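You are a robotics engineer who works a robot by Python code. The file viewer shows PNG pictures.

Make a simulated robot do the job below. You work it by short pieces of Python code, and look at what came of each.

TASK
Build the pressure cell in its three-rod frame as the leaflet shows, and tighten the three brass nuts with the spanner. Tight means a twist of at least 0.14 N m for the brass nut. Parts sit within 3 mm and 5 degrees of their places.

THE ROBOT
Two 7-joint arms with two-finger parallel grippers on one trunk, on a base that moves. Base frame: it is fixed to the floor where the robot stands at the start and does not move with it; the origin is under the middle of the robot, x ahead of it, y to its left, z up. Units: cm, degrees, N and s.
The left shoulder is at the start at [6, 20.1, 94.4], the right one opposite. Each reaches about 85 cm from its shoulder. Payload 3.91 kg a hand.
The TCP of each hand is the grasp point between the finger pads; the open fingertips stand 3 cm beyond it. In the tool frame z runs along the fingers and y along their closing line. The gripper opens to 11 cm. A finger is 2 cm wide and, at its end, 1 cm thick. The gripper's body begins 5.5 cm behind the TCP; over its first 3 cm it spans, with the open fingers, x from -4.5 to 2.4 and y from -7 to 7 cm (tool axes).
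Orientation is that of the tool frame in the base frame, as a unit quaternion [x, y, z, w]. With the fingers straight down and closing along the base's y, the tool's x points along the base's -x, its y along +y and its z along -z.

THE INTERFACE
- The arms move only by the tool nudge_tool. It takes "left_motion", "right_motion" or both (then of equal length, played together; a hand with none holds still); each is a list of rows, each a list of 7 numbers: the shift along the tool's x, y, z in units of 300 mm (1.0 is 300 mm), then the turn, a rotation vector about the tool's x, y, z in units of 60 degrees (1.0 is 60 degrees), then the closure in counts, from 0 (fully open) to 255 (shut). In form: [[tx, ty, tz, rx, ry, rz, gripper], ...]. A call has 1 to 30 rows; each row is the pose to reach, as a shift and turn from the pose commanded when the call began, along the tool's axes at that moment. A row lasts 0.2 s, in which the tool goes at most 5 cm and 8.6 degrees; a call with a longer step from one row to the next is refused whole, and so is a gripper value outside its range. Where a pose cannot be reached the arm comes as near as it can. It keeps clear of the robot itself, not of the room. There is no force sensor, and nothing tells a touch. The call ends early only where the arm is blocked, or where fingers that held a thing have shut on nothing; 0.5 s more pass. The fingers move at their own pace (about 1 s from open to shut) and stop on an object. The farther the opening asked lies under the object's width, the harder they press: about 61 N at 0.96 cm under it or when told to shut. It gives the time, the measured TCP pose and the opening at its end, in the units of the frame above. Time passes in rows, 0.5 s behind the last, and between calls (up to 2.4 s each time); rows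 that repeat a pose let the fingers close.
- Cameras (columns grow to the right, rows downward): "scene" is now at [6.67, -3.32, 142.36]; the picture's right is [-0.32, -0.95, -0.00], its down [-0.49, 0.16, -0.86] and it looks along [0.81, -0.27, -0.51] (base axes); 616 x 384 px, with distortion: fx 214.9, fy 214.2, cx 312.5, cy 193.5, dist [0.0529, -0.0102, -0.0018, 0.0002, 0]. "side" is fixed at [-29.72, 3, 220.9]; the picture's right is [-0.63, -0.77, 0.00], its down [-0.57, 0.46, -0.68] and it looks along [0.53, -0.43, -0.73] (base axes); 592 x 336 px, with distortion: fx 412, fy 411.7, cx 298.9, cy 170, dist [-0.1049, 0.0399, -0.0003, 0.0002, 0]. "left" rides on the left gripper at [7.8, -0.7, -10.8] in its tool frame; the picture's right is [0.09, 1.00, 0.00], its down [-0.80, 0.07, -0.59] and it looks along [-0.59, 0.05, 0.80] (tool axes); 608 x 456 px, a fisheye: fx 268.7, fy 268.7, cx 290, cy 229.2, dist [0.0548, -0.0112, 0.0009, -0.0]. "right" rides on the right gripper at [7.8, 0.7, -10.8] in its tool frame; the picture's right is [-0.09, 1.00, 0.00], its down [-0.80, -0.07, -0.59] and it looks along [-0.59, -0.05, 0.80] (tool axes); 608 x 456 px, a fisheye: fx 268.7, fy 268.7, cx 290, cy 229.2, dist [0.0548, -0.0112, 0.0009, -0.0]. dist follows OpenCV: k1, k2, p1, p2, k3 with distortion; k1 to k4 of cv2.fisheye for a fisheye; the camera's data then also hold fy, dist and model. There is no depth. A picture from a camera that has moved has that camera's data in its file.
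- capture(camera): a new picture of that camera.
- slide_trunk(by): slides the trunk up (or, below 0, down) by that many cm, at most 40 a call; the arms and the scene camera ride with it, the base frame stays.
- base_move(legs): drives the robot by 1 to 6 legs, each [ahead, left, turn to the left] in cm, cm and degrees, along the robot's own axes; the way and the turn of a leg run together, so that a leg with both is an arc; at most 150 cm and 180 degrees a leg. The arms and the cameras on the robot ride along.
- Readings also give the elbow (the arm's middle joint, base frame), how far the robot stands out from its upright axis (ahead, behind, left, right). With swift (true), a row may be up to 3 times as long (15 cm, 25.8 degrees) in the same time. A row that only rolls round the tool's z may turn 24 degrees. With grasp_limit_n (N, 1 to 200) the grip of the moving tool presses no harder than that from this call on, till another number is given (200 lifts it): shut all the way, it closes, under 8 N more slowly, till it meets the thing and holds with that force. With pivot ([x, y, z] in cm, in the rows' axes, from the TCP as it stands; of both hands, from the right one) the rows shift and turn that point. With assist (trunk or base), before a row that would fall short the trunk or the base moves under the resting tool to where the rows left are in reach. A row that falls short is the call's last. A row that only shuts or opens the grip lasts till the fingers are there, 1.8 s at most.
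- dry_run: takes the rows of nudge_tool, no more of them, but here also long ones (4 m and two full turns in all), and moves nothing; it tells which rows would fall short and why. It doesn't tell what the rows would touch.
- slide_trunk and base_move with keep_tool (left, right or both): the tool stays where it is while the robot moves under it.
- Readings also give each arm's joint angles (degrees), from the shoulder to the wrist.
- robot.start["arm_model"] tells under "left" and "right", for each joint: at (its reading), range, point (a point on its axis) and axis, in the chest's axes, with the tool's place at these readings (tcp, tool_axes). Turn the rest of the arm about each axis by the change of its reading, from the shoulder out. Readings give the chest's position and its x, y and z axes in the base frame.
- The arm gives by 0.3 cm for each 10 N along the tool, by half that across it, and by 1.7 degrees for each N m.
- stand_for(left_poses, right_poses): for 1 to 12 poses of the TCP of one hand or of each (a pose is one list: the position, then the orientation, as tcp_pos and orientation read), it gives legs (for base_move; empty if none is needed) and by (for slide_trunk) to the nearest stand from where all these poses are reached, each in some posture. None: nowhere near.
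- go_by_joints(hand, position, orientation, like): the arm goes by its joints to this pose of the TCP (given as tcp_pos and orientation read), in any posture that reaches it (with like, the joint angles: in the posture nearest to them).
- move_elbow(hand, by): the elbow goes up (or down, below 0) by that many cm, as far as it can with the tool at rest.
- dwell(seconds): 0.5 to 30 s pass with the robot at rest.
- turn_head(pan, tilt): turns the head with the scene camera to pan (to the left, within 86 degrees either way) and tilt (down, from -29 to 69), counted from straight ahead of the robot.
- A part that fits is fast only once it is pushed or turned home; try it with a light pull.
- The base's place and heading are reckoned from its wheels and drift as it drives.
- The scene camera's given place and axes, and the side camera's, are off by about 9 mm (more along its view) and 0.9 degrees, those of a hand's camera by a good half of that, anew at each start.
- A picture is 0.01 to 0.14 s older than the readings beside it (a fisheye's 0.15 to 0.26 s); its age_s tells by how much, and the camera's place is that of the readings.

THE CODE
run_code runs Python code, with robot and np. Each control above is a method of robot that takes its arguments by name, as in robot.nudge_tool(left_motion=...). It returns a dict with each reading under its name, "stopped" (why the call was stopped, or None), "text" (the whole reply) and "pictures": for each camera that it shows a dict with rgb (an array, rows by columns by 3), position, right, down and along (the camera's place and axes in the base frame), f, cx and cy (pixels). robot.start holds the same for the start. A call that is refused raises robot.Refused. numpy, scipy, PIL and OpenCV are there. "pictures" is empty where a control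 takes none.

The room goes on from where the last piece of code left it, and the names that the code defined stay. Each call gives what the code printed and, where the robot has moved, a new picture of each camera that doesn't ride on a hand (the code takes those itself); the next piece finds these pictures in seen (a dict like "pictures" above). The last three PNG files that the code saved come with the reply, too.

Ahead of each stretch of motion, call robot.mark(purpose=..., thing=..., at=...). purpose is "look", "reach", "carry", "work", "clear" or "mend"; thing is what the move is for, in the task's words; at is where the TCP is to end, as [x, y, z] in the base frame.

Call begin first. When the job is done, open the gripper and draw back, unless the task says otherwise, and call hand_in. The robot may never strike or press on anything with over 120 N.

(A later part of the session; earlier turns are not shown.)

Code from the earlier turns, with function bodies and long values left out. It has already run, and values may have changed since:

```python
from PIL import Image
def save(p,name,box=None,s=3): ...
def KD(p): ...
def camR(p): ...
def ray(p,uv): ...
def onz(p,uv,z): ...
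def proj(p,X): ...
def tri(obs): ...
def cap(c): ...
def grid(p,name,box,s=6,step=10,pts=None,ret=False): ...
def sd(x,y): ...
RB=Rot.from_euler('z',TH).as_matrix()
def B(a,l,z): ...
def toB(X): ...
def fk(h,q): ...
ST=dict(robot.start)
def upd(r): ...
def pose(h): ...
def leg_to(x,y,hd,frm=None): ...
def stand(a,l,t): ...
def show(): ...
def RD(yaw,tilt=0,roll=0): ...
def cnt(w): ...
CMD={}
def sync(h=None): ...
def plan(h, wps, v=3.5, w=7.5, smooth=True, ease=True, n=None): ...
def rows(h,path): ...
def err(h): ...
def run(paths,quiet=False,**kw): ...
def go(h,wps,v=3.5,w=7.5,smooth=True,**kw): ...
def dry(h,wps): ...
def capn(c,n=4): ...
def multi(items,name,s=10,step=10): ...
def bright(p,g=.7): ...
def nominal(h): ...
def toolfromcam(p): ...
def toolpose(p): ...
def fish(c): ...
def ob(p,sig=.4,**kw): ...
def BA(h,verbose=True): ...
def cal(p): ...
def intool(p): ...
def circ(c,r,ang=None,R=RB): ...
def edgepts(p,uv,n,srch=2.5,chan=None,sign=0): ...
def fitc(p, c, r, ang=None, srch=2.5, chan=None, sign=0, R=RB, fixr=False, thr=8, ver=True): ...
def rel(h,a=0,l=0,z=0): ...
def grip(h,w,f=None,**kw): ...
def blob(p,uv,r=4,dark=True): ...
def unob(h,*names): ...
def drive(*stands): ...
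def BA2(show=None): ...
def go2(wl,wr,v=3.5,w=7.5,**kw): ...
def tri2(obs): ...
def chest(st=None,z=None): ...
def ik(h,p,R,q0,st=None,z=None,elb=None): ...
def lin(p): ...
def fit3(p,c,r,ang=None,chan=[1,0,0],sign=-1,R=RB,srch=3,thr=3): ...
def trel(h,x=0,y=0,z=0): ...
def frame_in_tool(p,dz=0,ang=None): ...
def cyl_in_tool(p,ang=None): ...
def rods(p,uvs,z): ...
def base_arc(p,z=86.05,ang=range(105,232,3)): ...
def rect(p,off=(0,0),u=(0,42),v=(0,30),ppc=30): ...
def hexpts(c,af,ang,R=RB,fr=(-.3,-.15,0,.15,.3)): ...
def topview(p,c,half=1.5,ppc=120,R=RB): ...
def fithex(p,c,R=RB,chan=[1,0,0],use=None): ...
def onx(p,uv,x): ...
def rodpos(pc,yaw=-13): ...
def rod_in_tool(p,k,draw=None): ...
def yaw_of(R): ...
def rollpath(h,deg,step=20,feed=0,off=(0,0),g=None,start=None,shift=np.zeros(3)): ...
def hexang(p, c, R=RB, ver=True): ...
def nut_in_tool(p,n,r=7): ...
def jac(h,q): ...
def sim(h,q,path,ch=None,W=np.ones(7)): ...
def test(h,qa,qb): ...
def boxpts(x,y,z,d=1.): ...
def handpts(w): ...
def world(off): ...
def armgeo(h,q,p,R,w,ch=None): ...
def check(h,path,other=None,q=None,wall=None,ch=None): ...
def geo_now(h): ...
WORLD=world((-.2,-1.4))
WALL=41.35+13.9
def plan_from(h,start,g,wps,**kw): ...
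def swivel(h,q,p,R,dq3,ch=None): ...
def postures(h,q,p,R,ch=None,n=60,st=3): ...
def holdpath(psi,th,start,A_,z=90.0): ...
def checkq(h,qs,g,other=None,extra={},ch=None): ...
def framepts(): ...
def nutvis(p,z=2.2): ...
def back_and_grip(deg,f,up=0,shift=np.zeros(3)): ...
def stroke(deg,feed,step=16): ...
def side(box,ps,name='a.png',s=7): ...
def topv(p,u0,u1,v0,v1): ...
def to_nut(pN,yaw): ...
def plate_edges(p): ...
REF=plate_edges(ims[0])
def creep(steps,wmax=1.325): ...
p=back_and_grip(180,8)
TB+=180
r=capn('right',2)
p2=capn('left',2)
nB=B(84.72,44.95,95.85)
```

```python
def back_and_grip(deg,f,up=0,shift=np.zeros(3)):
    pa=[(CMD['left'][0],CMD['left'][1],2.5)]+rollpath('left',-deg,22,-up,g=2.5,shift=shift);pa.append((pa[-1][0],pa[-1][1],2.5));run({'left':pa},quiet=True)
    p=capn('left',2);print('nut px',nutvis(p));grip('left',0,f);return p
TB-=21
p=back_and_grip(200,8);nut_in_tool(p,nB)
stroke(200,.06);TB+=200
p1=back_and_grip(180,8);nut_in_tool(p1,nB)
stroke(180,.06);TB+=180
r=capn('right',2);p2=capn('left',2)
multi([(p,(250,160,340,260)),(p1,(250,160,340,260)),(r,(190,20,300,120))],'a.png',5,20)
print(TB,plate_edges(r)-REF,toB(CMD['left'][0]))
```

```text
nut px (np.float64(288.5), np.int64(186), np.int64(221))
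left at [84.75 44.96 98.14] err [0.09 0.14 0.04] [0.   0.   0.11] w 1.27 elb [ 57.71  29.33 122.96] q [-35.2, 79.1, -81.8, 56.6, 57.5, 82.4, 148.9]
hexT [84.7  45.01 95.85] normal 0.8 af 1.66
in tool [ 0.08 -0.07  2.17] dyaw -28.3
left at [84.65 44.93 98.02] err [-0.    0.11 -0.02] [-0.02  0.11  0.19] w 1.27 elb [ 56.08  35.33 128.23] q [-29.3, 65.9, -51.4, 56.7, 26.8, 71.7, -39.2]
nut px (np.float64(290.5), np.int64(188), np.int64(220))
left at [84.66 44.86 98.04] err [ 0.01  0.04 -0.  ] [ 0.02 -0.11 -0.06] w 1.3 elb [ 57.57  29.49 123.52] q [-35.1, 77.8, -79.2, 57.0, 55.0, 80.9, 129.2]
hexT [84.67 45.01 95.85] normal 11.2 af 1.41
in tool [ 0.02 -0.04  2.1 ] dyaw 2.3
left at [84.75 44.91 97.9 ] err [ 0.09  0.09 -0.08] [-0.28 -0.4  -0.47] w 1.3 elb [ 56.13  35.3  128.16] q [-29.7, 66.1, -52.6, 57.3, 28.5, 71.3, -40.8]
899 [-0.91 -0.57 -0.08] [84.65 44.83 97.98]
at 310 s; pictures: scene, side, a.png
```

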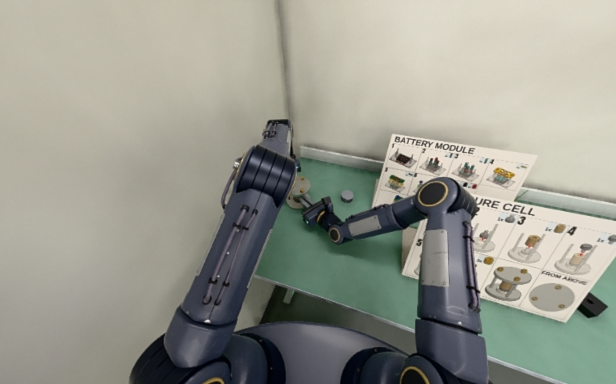

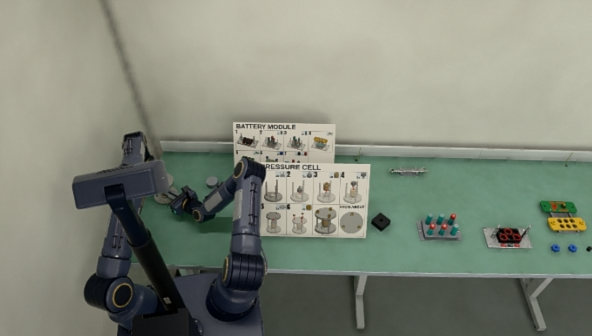

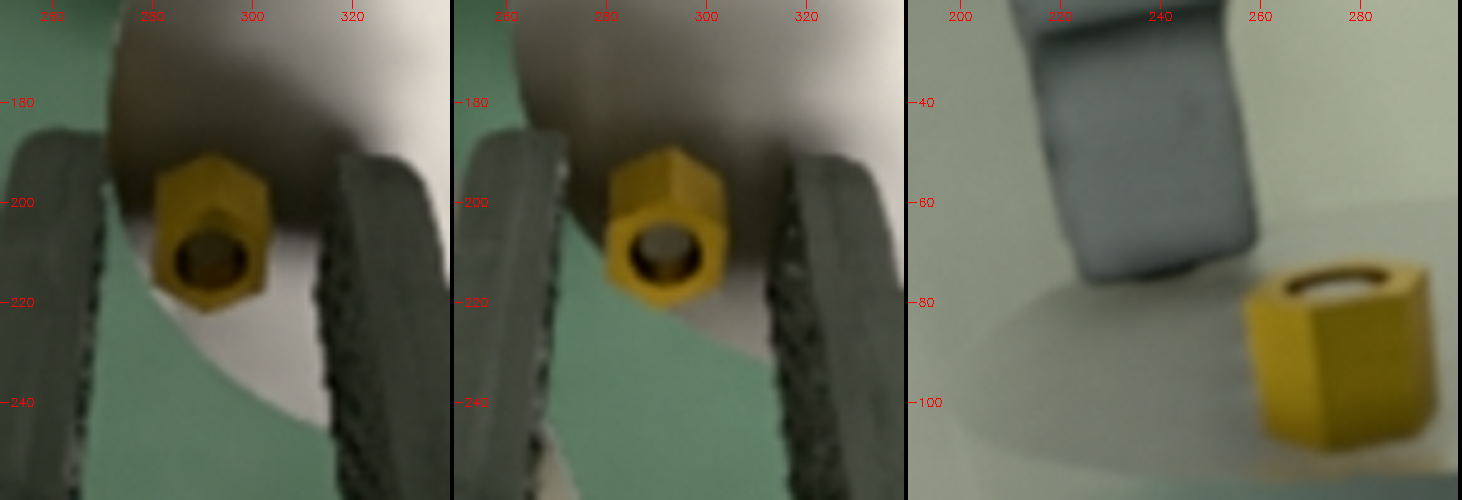

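```python
p=back_and_grip(181,8);nut_in_tool(p,nB-[0,0,.1])
stroke(181,.05);TB+=181
p1=back_and_grip(180,8);nut_in_tool(p1,nB-[0,0,.15])
stroke(180,.05);TB+=180
r=capn('right',2);p2=capn('left',2)
multi([(p,(250,160,340,260)),(p2,(250,160,340,260)),(r,(190,20,300,120))],'a.png',5,20)
print(TB,plate_edges(r)-REF,toB(CMD['left'][0]))
```

```text
nut px (np.float64(292.0), np.int64(189), np.int64(220))
left at [84.62 44.86 97.91] err [-0.03  0.03 -0.07] [-0.11 -0.02  0.02] w 1.29 elb [ 57.63  29.53 123.49] q [-35.1, 78.0, -79.3, 57.1, 55.4, 80.8, 130.3]
hexT [84.64 44.94 95.75] normal 17.7 af 1.4
in tool [-0.   -0.01  2.16] dyaw 7.6
left at [84.65 44.86 97.86] err [-0.    0.03 -0.07] [-0.38  0.17 -0.22] w 1.29 elb [ 56.3   35.42 128.09] q [-29.4, 66.4, -52.4, 56.7, 28.2, 71.9, -40.3]
nut px (np.float64(295.0), np.int64(188), np.int64(220))
left at [84.57 44.93 97.95] err [-0.09  0.1   0.02] [ 0.11  0.02 -0.06] w 1.29 elb [ 57.83  29.63 122.89] q [-35.1, 78.4, -80.0, 56.9, 55.9, 81.3, 129.1]
hexT [84.64 44.88 95.7 ] normal 14.1 af 1.42
in tool [0.   0.11 2.23] dyaw 4.7
left at [84.7  44.92 97.81] err [ 0.05  0.1  -0.07] [-0.3  -0.29 -0.22] w 1.29 elb [ 56.09  35.32 128.3 ] q [-29.8, 66.4, -53.2, 57.2, 29.2, 71.5, -40.8]
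1260 [-0.44 -0.84 -0.06] [84.65 44.83 97.88]
at 324 s; pictures: scene, side, a.png
```

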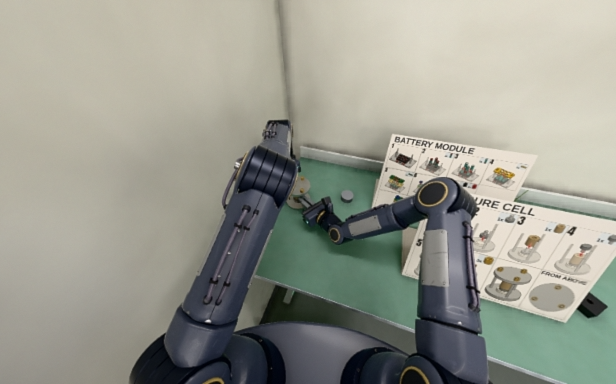

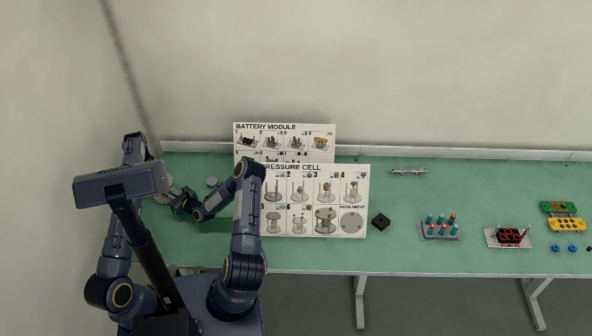

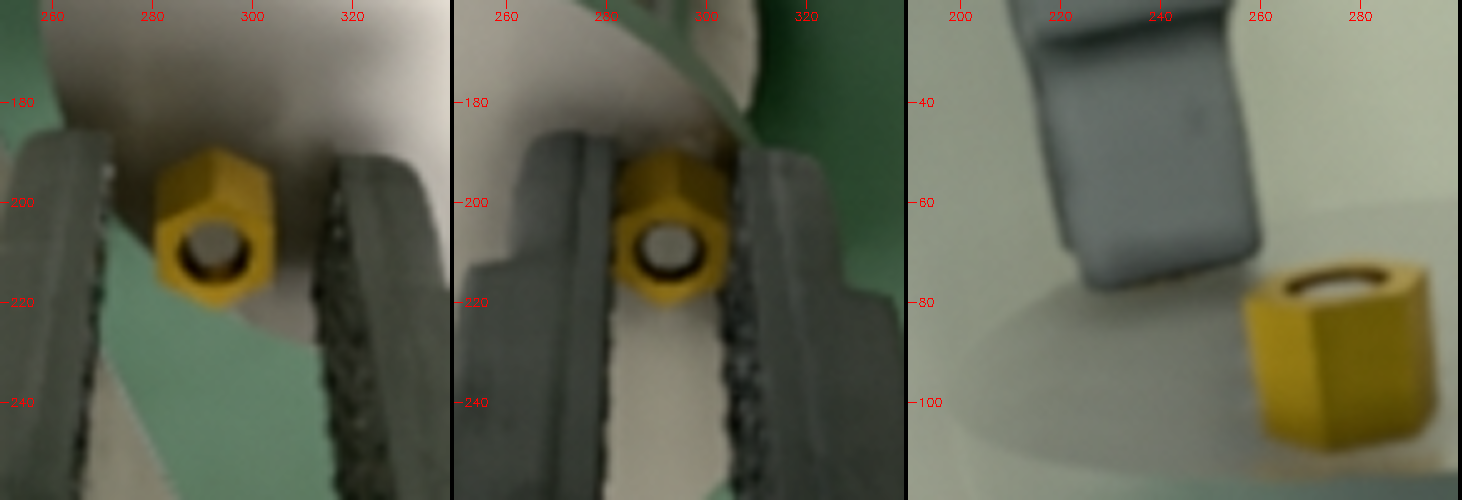

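```python
p=back_and_grip(182,4,up=.06,shift=RB@np.array([0,.05,0]));nut_in_tool(p,nB-[0,0,.2])
st=creep([92,45,45]);TB+=182
r=capn('right',2);p2=capn('left',2)
multi([(p,(250,160,340,260)),(p2,(250,160,340,260)),(r,(190,20,400,150))],'a.png',5,20)
print(st,TB,plate_edges(r)-REF,toB(CMD['left'][0]),yaw_of(CMD['left'][1]))
```

```text
nut px (np.float64(296.0), np.int64(187), np.int64(218))
left at [84.65 44.98 97.94] err [-0.01  0.11 -0.  ] [-0.11 -0.02  0.04] w 1.27 elb [ 57.69  29.57 123.44] q [-35.0, 78.2, -79.7, 56.8, 55.7, 81.2, 131.2]
hexT [84.63 44.91 95.65] normal 8.1 af 1.43
in tool [0.07 0.13 2.27] dyaw -3.1
92 w 1.27 err [ 0.06  0.08 -0.06] [-0.28  0.2  -0.14] plate [-0.52 -1.58 -0.86]
137 w 1.31 err [ 0.08  0.08 -0.06] [-0.13 -0.22  0.06] plate [ 1.6  -1.58 -0.95]
182 w 1.42 err [ 0.02  0.08 -0.04] [-0.27  0.19 -0.16] plate [-0.84 -1.53 -1.06]
True 1442 [-0.83 -1.35 -1.05] [84.65 44.88 97.88] -21.000000000000014
at 333 s; pictures: scene, side, a.png
```

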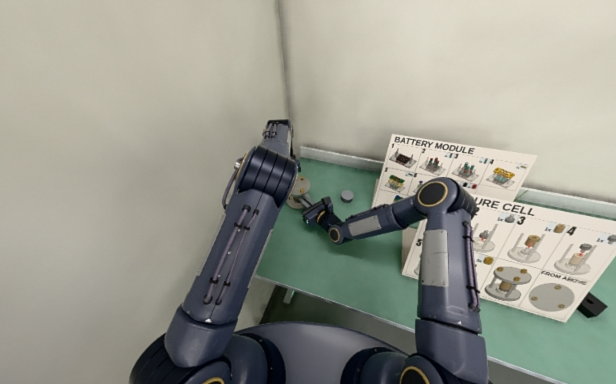

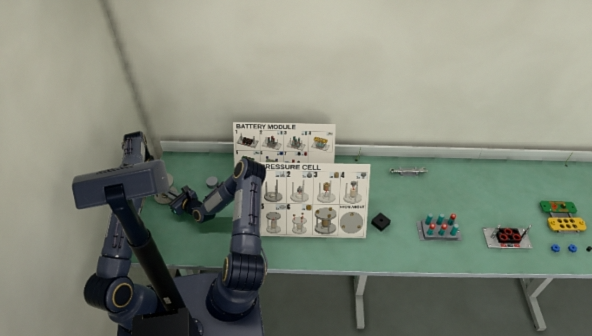

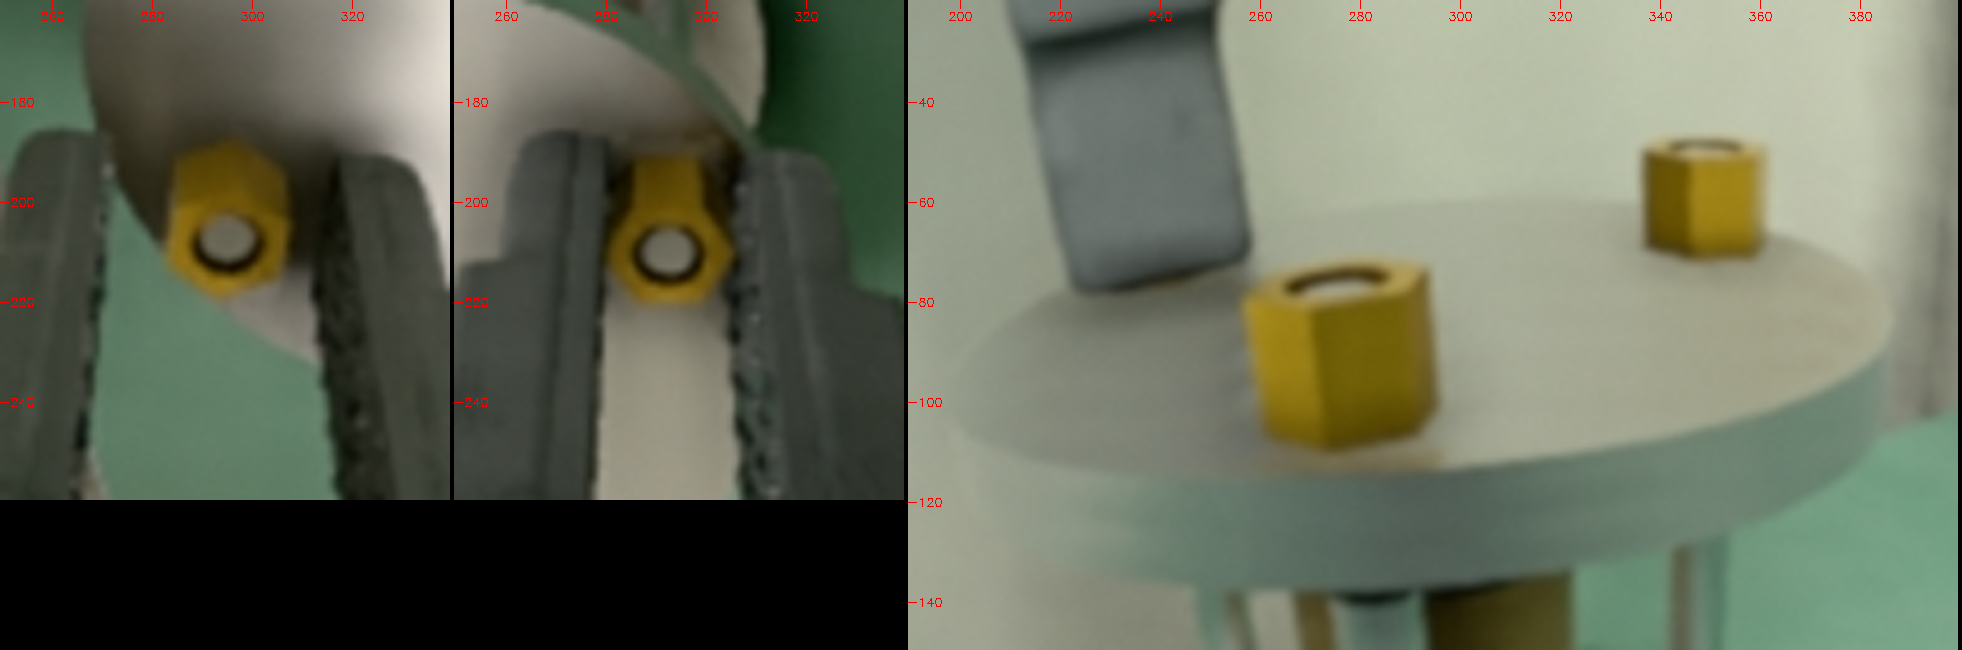

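```python
print({k:v for k,v in ST.items() if k not in('pictures','text','arm_model')})
print([ (j['range']) for j in robot.start['arm_model']['left']['joints']] if 'joints' in robot.start['arm_model']['left'] else robot.start['arm_model']['left'])
s=capn('side',3)
Image.fromarray(s['rgb'].astype(np.uint8)).resize((1776,1008),Image.BICUBIC).save('a.png')
```

```text
{'stopped': None, 'time_s': 332.6, 'left_tcp_pos': [93.32, -21.95, 97.84], 'left_orientation': [0.518, 0.856, -0.002, -0.002], 'left_width': 1.42, 'left_joint angles': [-29.6, 66.6, -53.1, 56.8, 29.0, 72.0, -40.7], 'left_elbow': [65.64, -10.66, 128.13], 'right_tcp_pos': [86.08, -26.37, 90.38], 'right_orientation': [0.762, 0.086, 0.637, -0.072], 'right_width': 0.76, 'right_joint angles': [5.1, 74.3, 19.8, 97.0, -33.0, -47.9, 152.2], 'right_elbow': [52.1, -45.06, 117.72], 'trunk travel left (down, up)': [-54.7, 4.3], 'robot x, y, heading': [31.81, -3.44, -30.2], 'stands out': [67.6, 28.7, 29.6, 33.1], 'chest position': [32.18, -3.25, 110.35], 'chest axes': [[0.8648, -0.502, -0.0028], [0.502, 0.8648, 0.0003], [0.0023, -0.0017, 1.0]], 'head pan, tilt': [4.9, 48.0], "left joints allow a turn about the tool's z of": [150.0, -220.0], "right joints allow a turn about the tool's z of": [130.0, -210.0], 'stopped in leg 2': "the robot was blocked (the scanner: something stands in the base's way); the commanded pose is now the measured one"}
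{'at': [-61.13, 22.6, -9.19, 58.8, -9.49, 114.56, 49.38], 'range': [[-129.0, 129.0], [-84.0, 118.0], [-147.0, 147.0], [2.0, 152.0], [-164.0, 164.0], [-115.0, 115.0], [-172.0, 172.0]], 'point': [[5.95, 14.68, -15.1], [5.94, 20.21, 0.01], [7.81, 20.23, 9.98], [12.19, 20.25, 33.23], [18.1, 13.36, 37.39], [30.65, -1.27, 46.23], [30.66, -1.28, 39.23]], 'axis': [[-0.0006, 0.3436, 0.9391], [0.8758, 0.4535, -0.1653], [-0.1849, -0.0012, -0.9828], [0.7934, 0.59, -0.15], [-0.5919, 0.69, -0.4166], [0.759, 0.6511, 0.0], [-0.0006, 0.0008, 1.0]], 'slides': [False, False, False, False, False, False, False], 'tcp': [30.67, -1.29, 25.73], 'tool_axes': [[-1.0, 0.0, -0.0006], [0.0, 1.0, -0.0008], [0.0006, -0.0008, -1.0]]}
at 333 s; pictures: a.png
```

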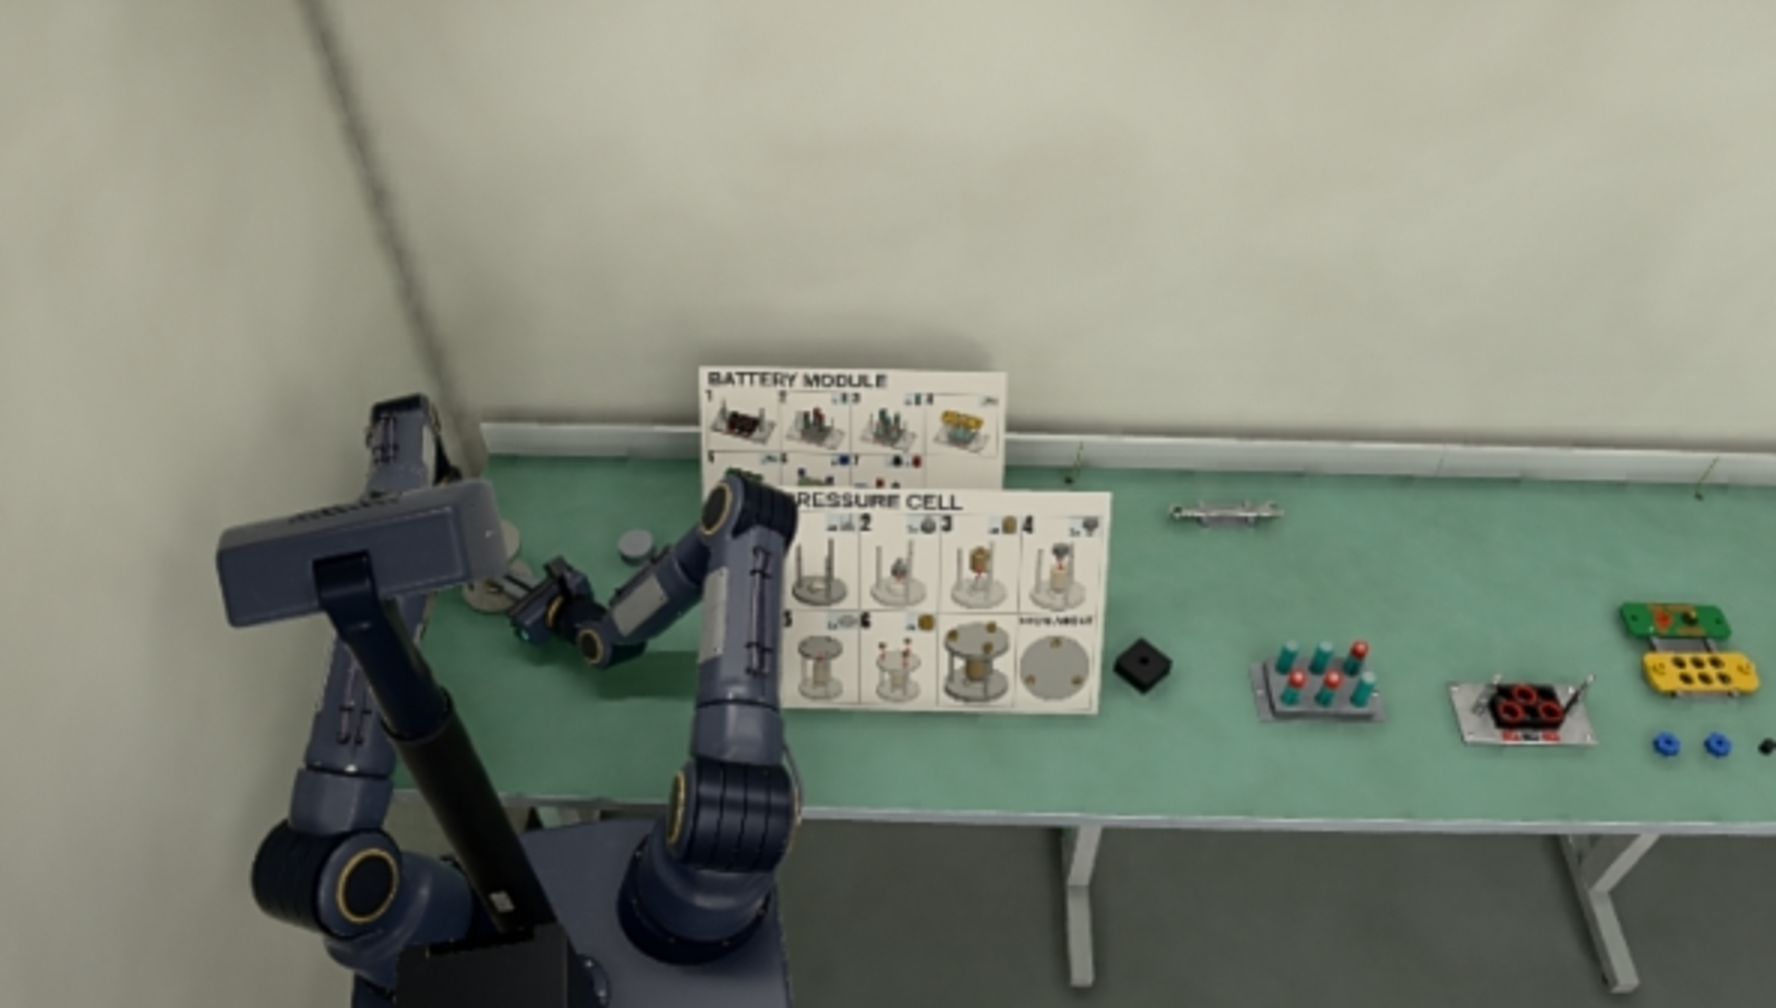

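```python
for u in [(1081,984),(1622,990),(1078,885),(1598,892)]:
    print(u,toB(onz(s,np.array(u)/3,2)))
for u in [(1080,826),(1610,836)]:
    print(u,toB(onz(s,np.array(u)/3,82)))
print(robot.start['stands out'], robot.start['chest position'])
s0=robot.start['pictures']['side']
sc=capn('scene',2)
Image.fromarray(s0['rgb'].astype(np.uint8)).resize((1184,672),Image.BICUBIC).save('a.png')
Image.fromarray(np.clip(sc['rgb']*1.3,0,255).astype(np.uint8)).resize((1232,768),Image.BICUBIC).save('b.png')
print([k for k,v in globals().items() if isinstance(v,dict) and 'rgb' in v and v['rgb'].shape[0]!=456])
```

```text
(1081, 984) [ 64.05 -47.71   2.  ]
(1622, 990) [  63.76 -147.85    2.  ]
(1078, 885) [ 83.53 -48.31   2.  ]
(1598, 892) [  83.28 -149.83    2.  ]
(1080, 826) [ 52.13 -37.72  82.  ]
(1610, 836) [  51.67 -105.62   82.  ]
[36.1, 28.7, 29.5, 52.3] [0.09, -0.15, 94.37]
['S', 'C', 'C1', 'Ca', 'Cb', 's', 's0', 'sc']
at 333 s; pictures: a.png, b.png
```

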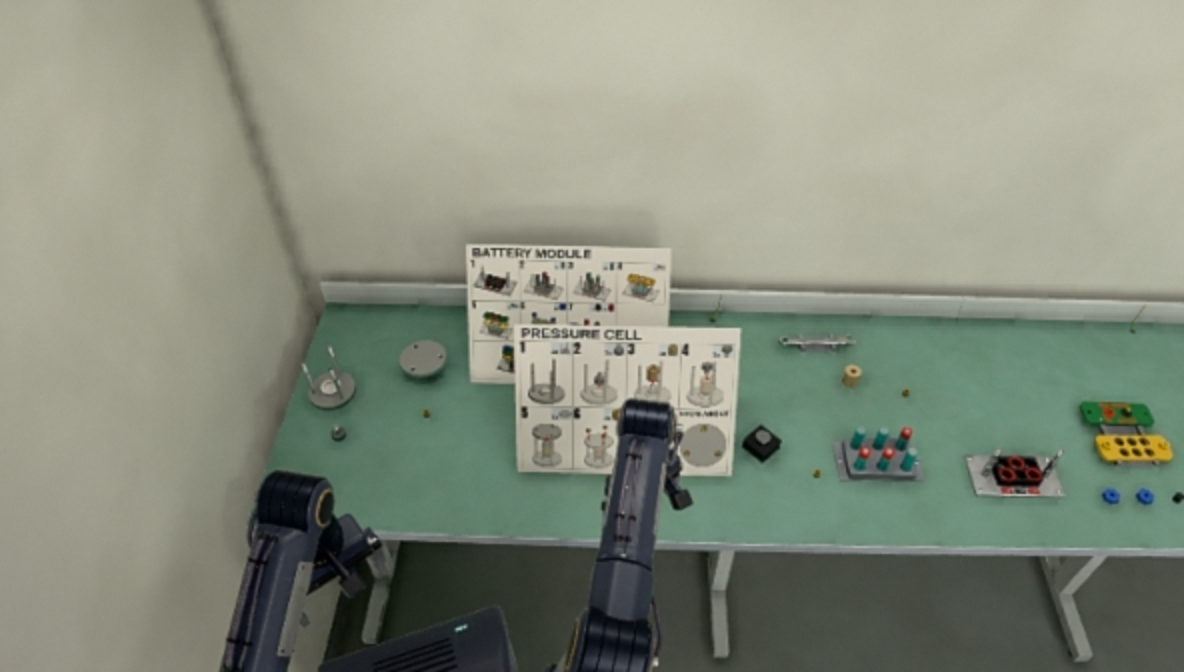

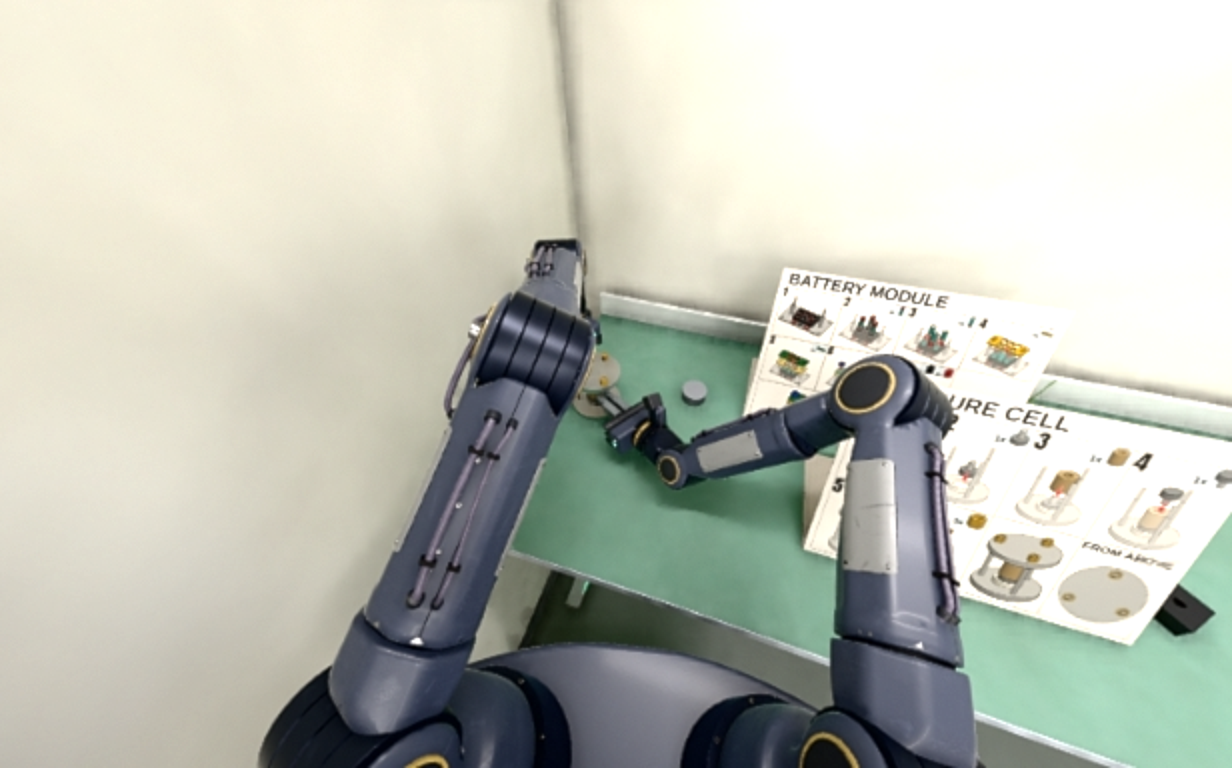

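```python
im=np.clip(255*(p['rgb']/255.)**.6,0,255).astype(np.uint8)
Image.fromarray(im).resize((1824,1368),Image.BICUBIC).save('a.png')
cp,cR=chest()
for z in (30,85,90,95):
    print(z,[((onz(sc,np.array(u)/2,z)-cp)@cR)[:2].round(1) for u in [(480,660),(540,648),(620,645),(700,658),(760,678),(810,700)]])
    print('  side',[((onz(s,np.array(u)/3,z)-cp)@cR)[:2].round(1) for u in [(525,832),(590,820),(650,820),(775,875),(790,980),(355,990)]])
```

```text
30 [array([24.7, 38.6]), array([28.3, 24.5]), array([30.6,  4.6]), array([ 29.6, -15.4]), array([ 27. , -29.6]), array([ 23.9, -40.5])]
  side [array([54.9, 21.6]), array([55.7, 10.4]), array([54.1,  0.1]), array([ 40.6, -20.3]), array([ 22.2, -20.9]), array([30.2, 48. ])]
85 [array([16.5, 22.2]), array([18.5, 14.2]), array([19.8,  3. ]), array([19.3, -8.2]), array([ 17.8, -16.1]), array([ 16.1, -22.3])]
  side [array([22.8,  8.1]), array([23.4,  0.1]), array([22.3, -7.3]), array([ 12.7, -21.8]), array([ -0.5, -22.2]), array([ 5.2, 26.8])]
90 [array([15.7, 20.7]), array([17.6, 13.3]), array([18.8,  2.9]), array([18.3, -7.5]), array([ 16.9, -14.9]), array([ 15.3, -20.6])]
  side [array([19.9,  6.9]), array([20.4, -0.8]), array([19.4, -7.9]), array([ 10.1, -21.9]), array([ -2.5, -22.3]), array([ 3. , 24.9])]
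95 [array([15. , 19.2]), array([16.7, 12.4]), array([17.9,  2.7]), array([17.4, -6.9]), array([ 16.1, -13.7]), array([ 14.6, -19. ])]
  side [array([17. ,  5.6]), array([17.5, -1.8]), array([16.5, -8.6]), array([  7.6, -22.1]), array([ -4.6, -22.4]), array([ 0.7, 23. ])]
at 333 s; pictures: a.png
```

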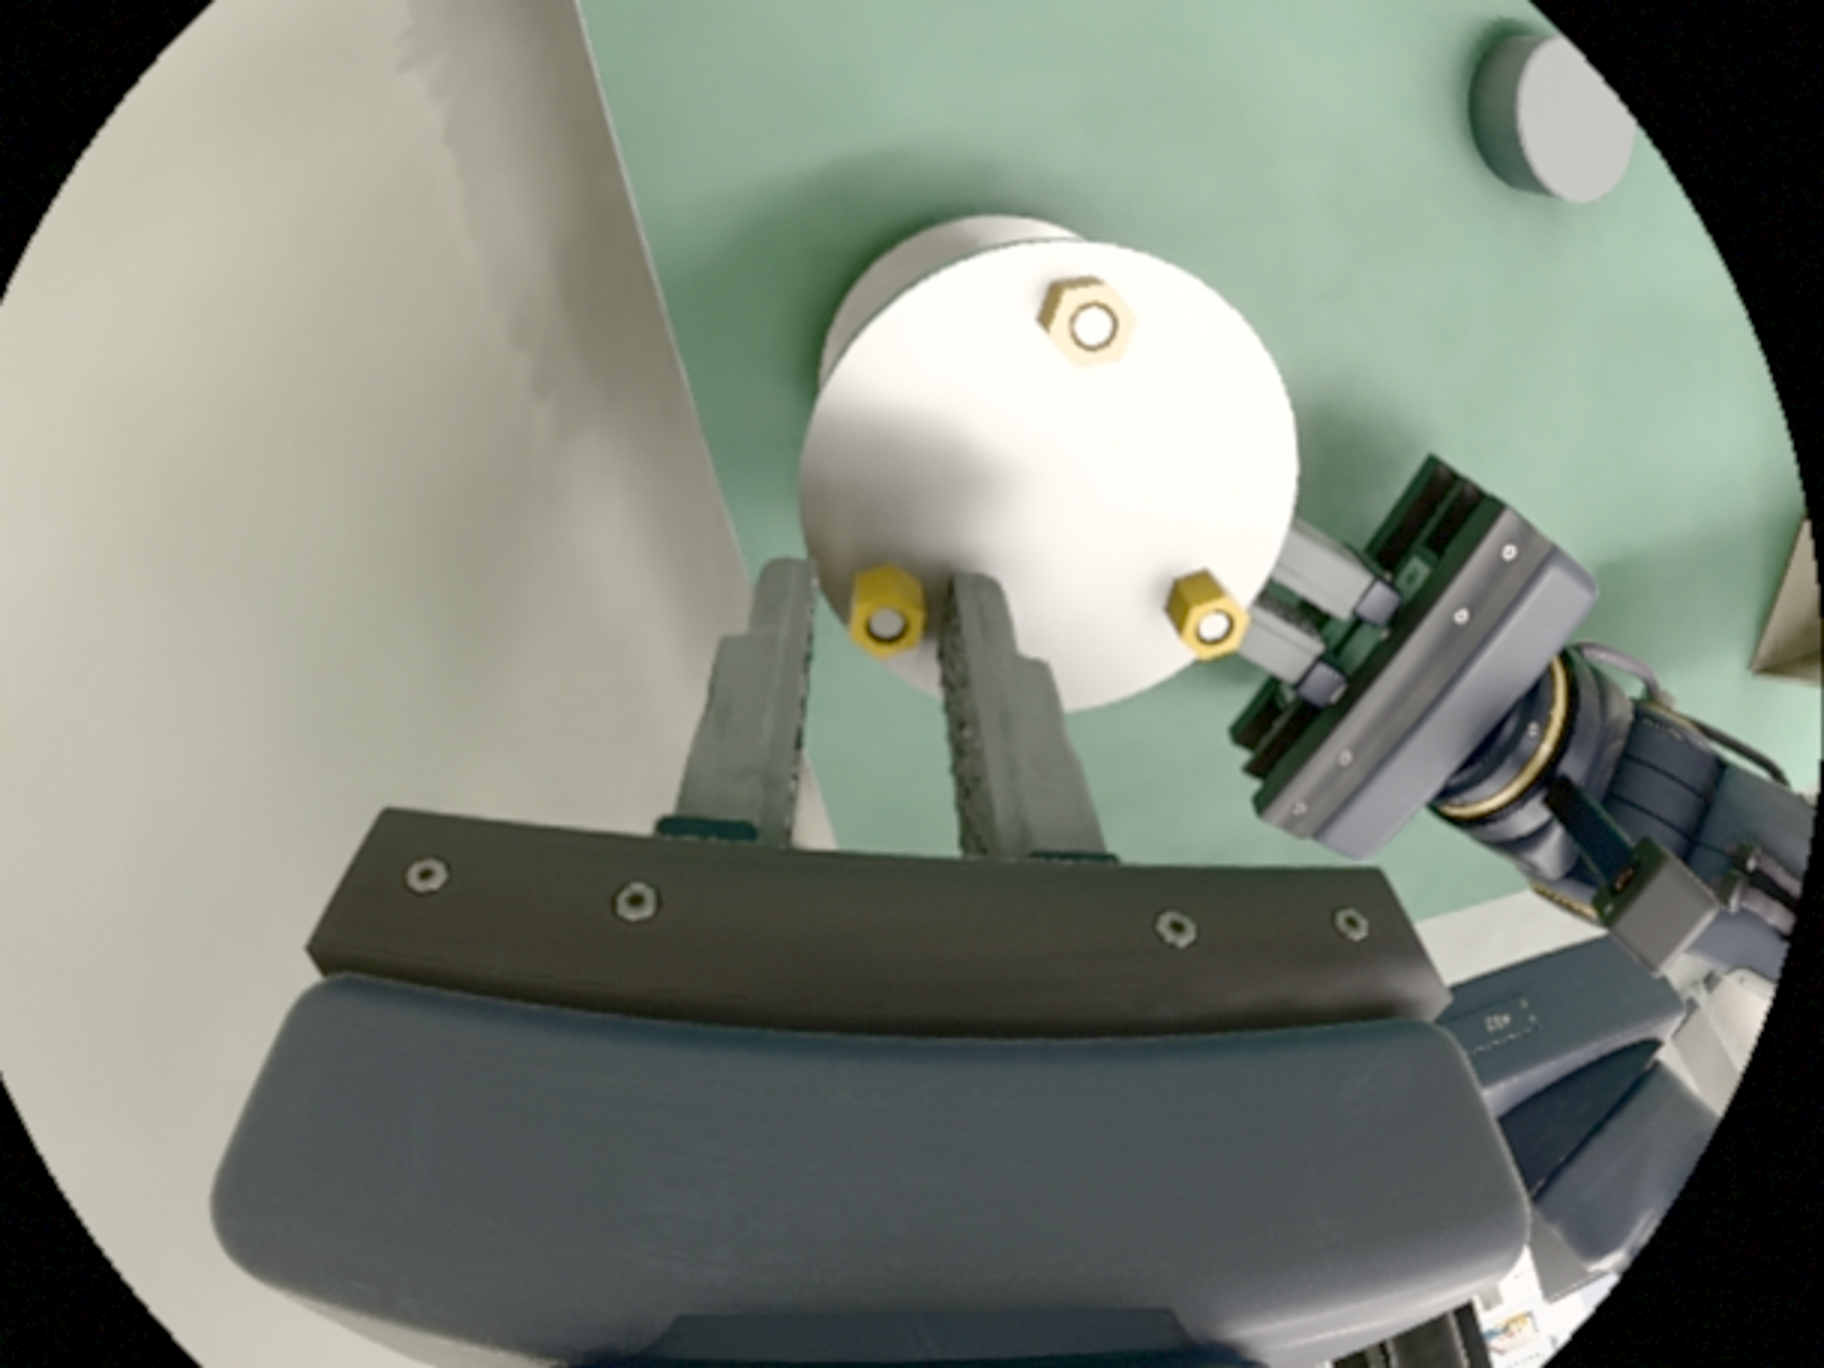

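```python
ph0=CMD['right'][0].copy();RH=CMD['right'][1].copy();pl0=CMD['left'][0].copy()
print(toB(ph0),toB(pl0),WALL,WORLD['leaf1'][[0,-1]])
wr=[(ph0-6*RH[:,2],RH,None),(ph0-13*RH[:,2]+[0,0,7.5],RD(-126,-74),None),(B(67.5,22,107),RD(-126,-66),None)]
wl=[(pl0+[0,0,3],None,None),(B(83,41,108),RD(-28),None),(B(80,37,119),RD(-45),None)]
pr=plan_from('right',CMD['right'],2.6,wr);pl=plan_from('left',CMD['left'],2.5,wl)
qr,Gr=check('right',pr,other=geo_now('left'));ql,Gl=check('left',pl,other=Gr)
for st in [(25.5,5,4),(25.3,-15,2),(25.2,-35,1),(25,-50,-1),(25,-66,-2),(26,-72,-13),(26.5,-78,-25)]:
    ch=chest(st);print(st,checkq('right',[qr],2.6,ch=ch),checkq('left',[ql],2.6,ch=ch))
print(ik('left',B(101.7,-62.5,88.8),RD(-87),ql,st=(26.5,-78,-25)))
```

```text
[82.06 36.97 90.34] [84.65 44.88 97.88] 55.25 [[ 66.1  -0.9  84.8]
 [ 81.3 -42.7 111.4]]
{'leaf1': (6.9, 'fore', 1), 'o_fing': (6.1, 'fing', 0), 'bench': (2.3, 'body', 0)}
  q end [ 13.09  18.88  27.53 140.01 -23.18 -28.86 162.97] min [  6.  19.  19. 100. -34. -53. 150.] max [ 13.  73.  28. 140. -23. -29. 163.] elbow [ 48.83 -11.21 139.6 ]
{'wall': (4.5, 'cam', 0)}
  q end [-42.87  51.95 -53.92  47.54  19.57  96.13 -51.67] min [-43.  52. -55.  48.  20.  74. -52.] max [-30.  66. -54.  55.  28.  96. -40.] elbow [ 49.19  33.39 136.16]
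{'leaf1': (7.9, 'fing', 0)}
{}
(25.5, 5, 4) [[ 66.93   3.58 107.  ]] [[ 81.17  16.94 119.  ]]
{'leaf1': (6.6, 'fing', 0)}
{'leaf1': (4.6, 'fing', 0)}
(25.3, -15, 2) [[ 66.66 -17.87 107.  ]] [[ 81.35  -5.01 119.  ]]
{'leaf1': (6.8, 'fing', 0)}
{'leaf1': (4.7, 'fing', 0)}
(25.2, -35, 1) [[ 66.5  -38.59 107.  ]] [[ 81.42 -25.99 119.  ]]
{}
{'leaf1': (4.7, 'fing', 0)}
(25, -50, -1) [[ 66.15 -55.03 107.  ]] [[ 81.5  -42.96 119.  ]]
{}
{}
(25, -66, -2) [[ 66.06 -71.75 107.  ]] [[ 81.61 -59.94 119.  ]]
{}
{}
(26, -72, -13) [[ 65.21 -85.48 107.  ]] [[ 82.73 -76.86 119.  ]]
{}
{}
(26.5, -78, -25) [[ 62.05 -99.33 107.  ]] [[ 80.98 -94.55 119.  ]]
(array([ 10.31,  69.27, -45.81,  38.98,  25.74,  70.56, -95.37]), np.float64(0.0), array([ 72.59, -66.79, 119.68]))
at 333 s; pictures: none, as the robot has not moved
```

```python
wl=[(pl0+[0,0,3],None,None),(B(83,41,108),RD(-28),None),(B(80,37,120),RD(-45),3.2)]
robot.mark(purpose='clear',thing='first brass nut and frame',at=[float(x) for x in B(80,37,120)])
n=max(len(plan('left',wl)),len(plan('right',wr)))
pl=[(*CMD['left'],2.5)]+plan_from('left',CMD['left'],2.5,wl,n=n);pr=[(*CMD['right'],2.6)]+plan_from('right',CMD['right'],2.6,wr,n=n)
run({'left':pl,'right':pr});show();print(ST['stands out'])
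p=capn('left',2);r=capn('right',2);P_before=p;R_before=r
Image.fromarray(np.hstack([p['rgb'],r['rgb']]).astype(np.uint8)).save('a.png')
```

```text
left at [ 80.07  37.05 119.88] err [ 0.07  0.05 -0.12] [-0.13 -0.34 -0.07] w 3.12 elb [ 48.97  33.8  136.49] q [-42.6, 51.4, -53.1, 45.7, 18.9, 97.7, -51.0]
right at [ 67.5   22.03 106.91] err [ 0.    0.03 -0.09] [ 0.21  0.32 -0.1 ] w 2.56 elb [ 48.91 -12.63 138.88] q [21.6, 19.7, 36.9, 140.3, -18.8, -27.3, 157.4]
base [26.2  18.36] 11.0 chest z 110.29 t 335.9
left tcp [ 80.07  37.05 119.88] w 3.12 x [-0.706, 0.708, -0.006] z [0.006, -0.002, -1.0] elb [ 48.97  33.8  136.49] q [-42.6, 51.4, -53.1, 45.7, 18.9, 97.7, -51.0]
right tcp [ 67.5   22.03 106.91] w 2.56 x [0.245, 0.325, 0.913] z [0.536, 0.74, -0.407] elb [ 48.91 -12.63 138.88] q [21.6, 19.7, 36.9, 140.3, -18.8, -27.3, 157.4]
[62.5, 28.7, 29.8, 42.4]
at 336 s; pictures: scene, side, a.png
```

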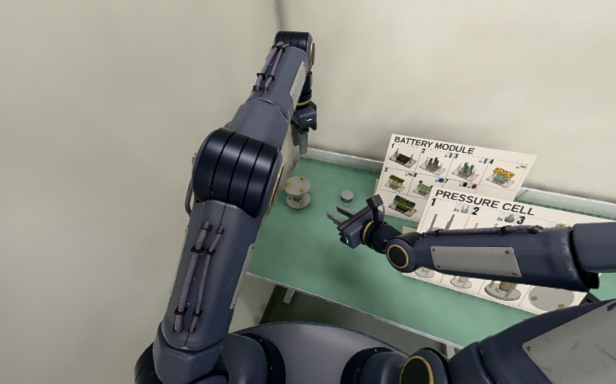

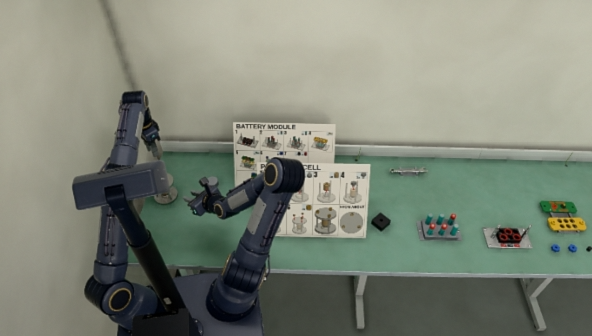

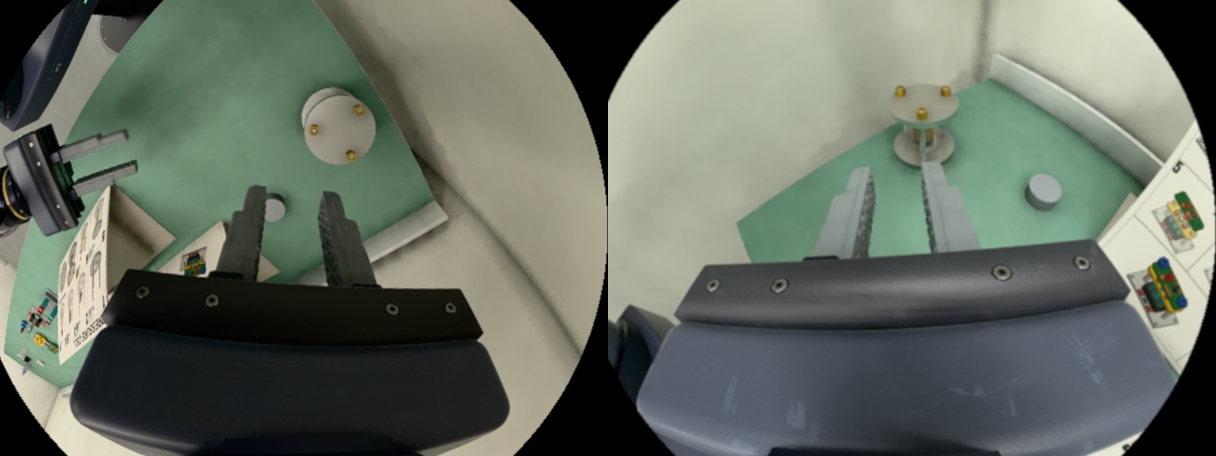

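```python
sc=capn('scene',2);s=capn('side',2)
pts=np.array([B(81.3,-.9,111.4),B(66.1,-.9,84.8),B(81.3,-42.7,111.4)]+[B(52,l,84.8) for l in(50,30,10,-10,-20)])
multi([(cal(p),(0,140,200,340),proj(cal(p),pts[:3])),(sc,(220,160,616,384),proj(sc,pts))],'a.png',3,20)
```

```text
at 336 s; pictures: a.png
```

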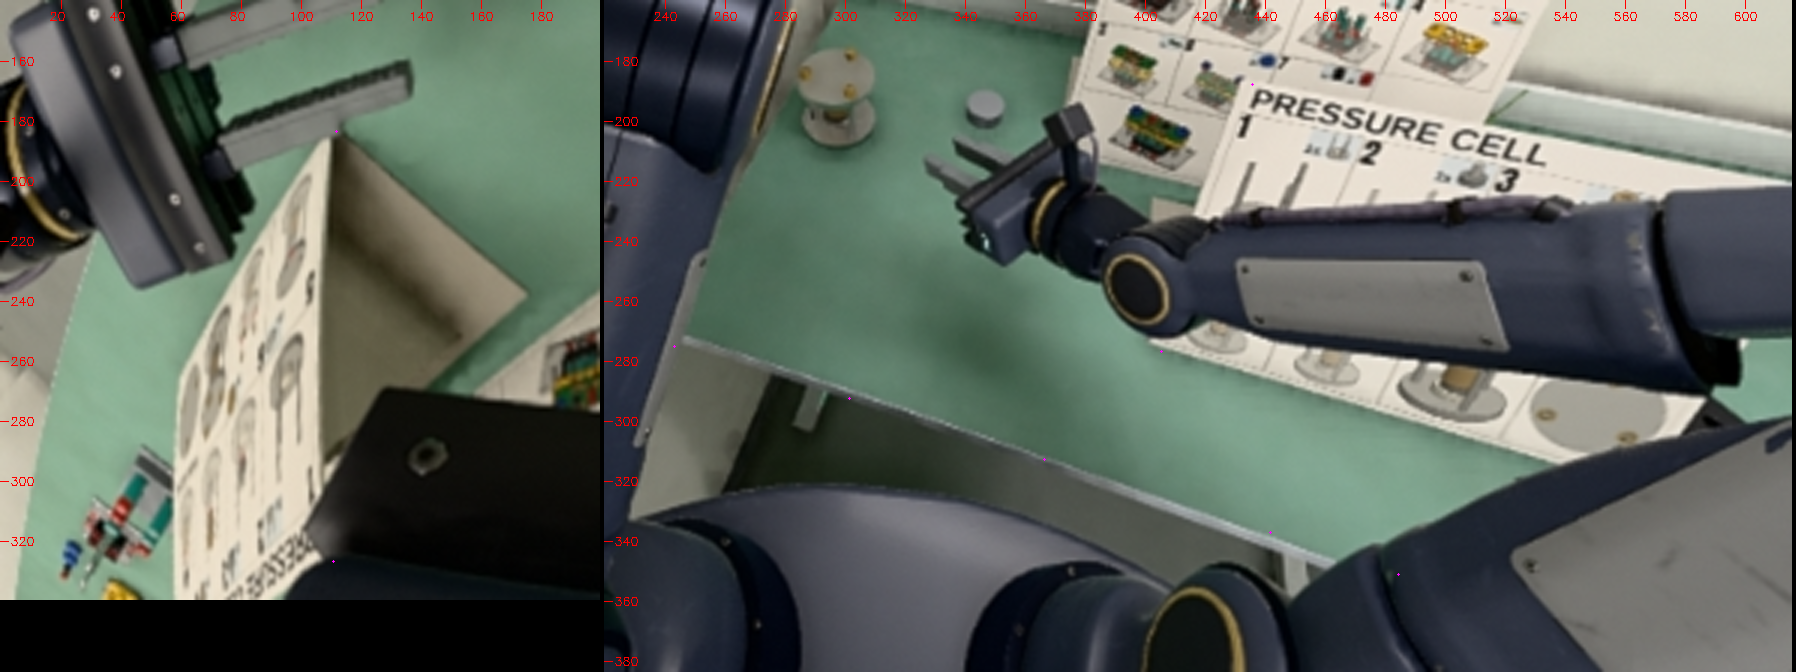

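```python
print([toB(onz(sc,u,84.8)) for u in [(247,273),(301,290.5),(367,313),(440,339)]])
robot.mark(purpose='reach',thing='spanner',at=[float(x) for x in B(99.5,-63.5,88.8)])
drive((25.2,5,3),(23.3,-66,-3.5),(24.0,-79,-26.5))
p=capn('left',2)
Image.fromarray(p['rgb']).resize((1216,912),Image.BICUBIC).save('a.png')
```

```text
[array([52.9 , 49.03, 84.8 ]), array([52.5 , 30.22, 84.8 ]), array([51.99,  9.83, 84.8 ]), array([51.4 , -9.49, 84.8 ])]
base [ 23.98 -76.61] -26.9 chest z 110.34 t 342.1
left tcp [ 77.8  -95.37 120.08] w 3.12 x [-0.124, 0.992, -0.002] z [0.004, -0.001, -1.0] elb [ 51.79 -78.68 136.42] q [-42.6, 51.3, -53.1, 45.8, 18.9, 97.7, -51.0]
right tcp [ 58.66 -99.67 107.09] w 2.56 x [0.395, 0.113, 0.912] z [0.876, 0.252, -0.411] elb [  22.62 -115.53  138.98] q [21.5, 19.5, 36.8, 140.2, -18.8, -27.0, 157.3]
at 342 s; pictures: scene, side, a.png
```

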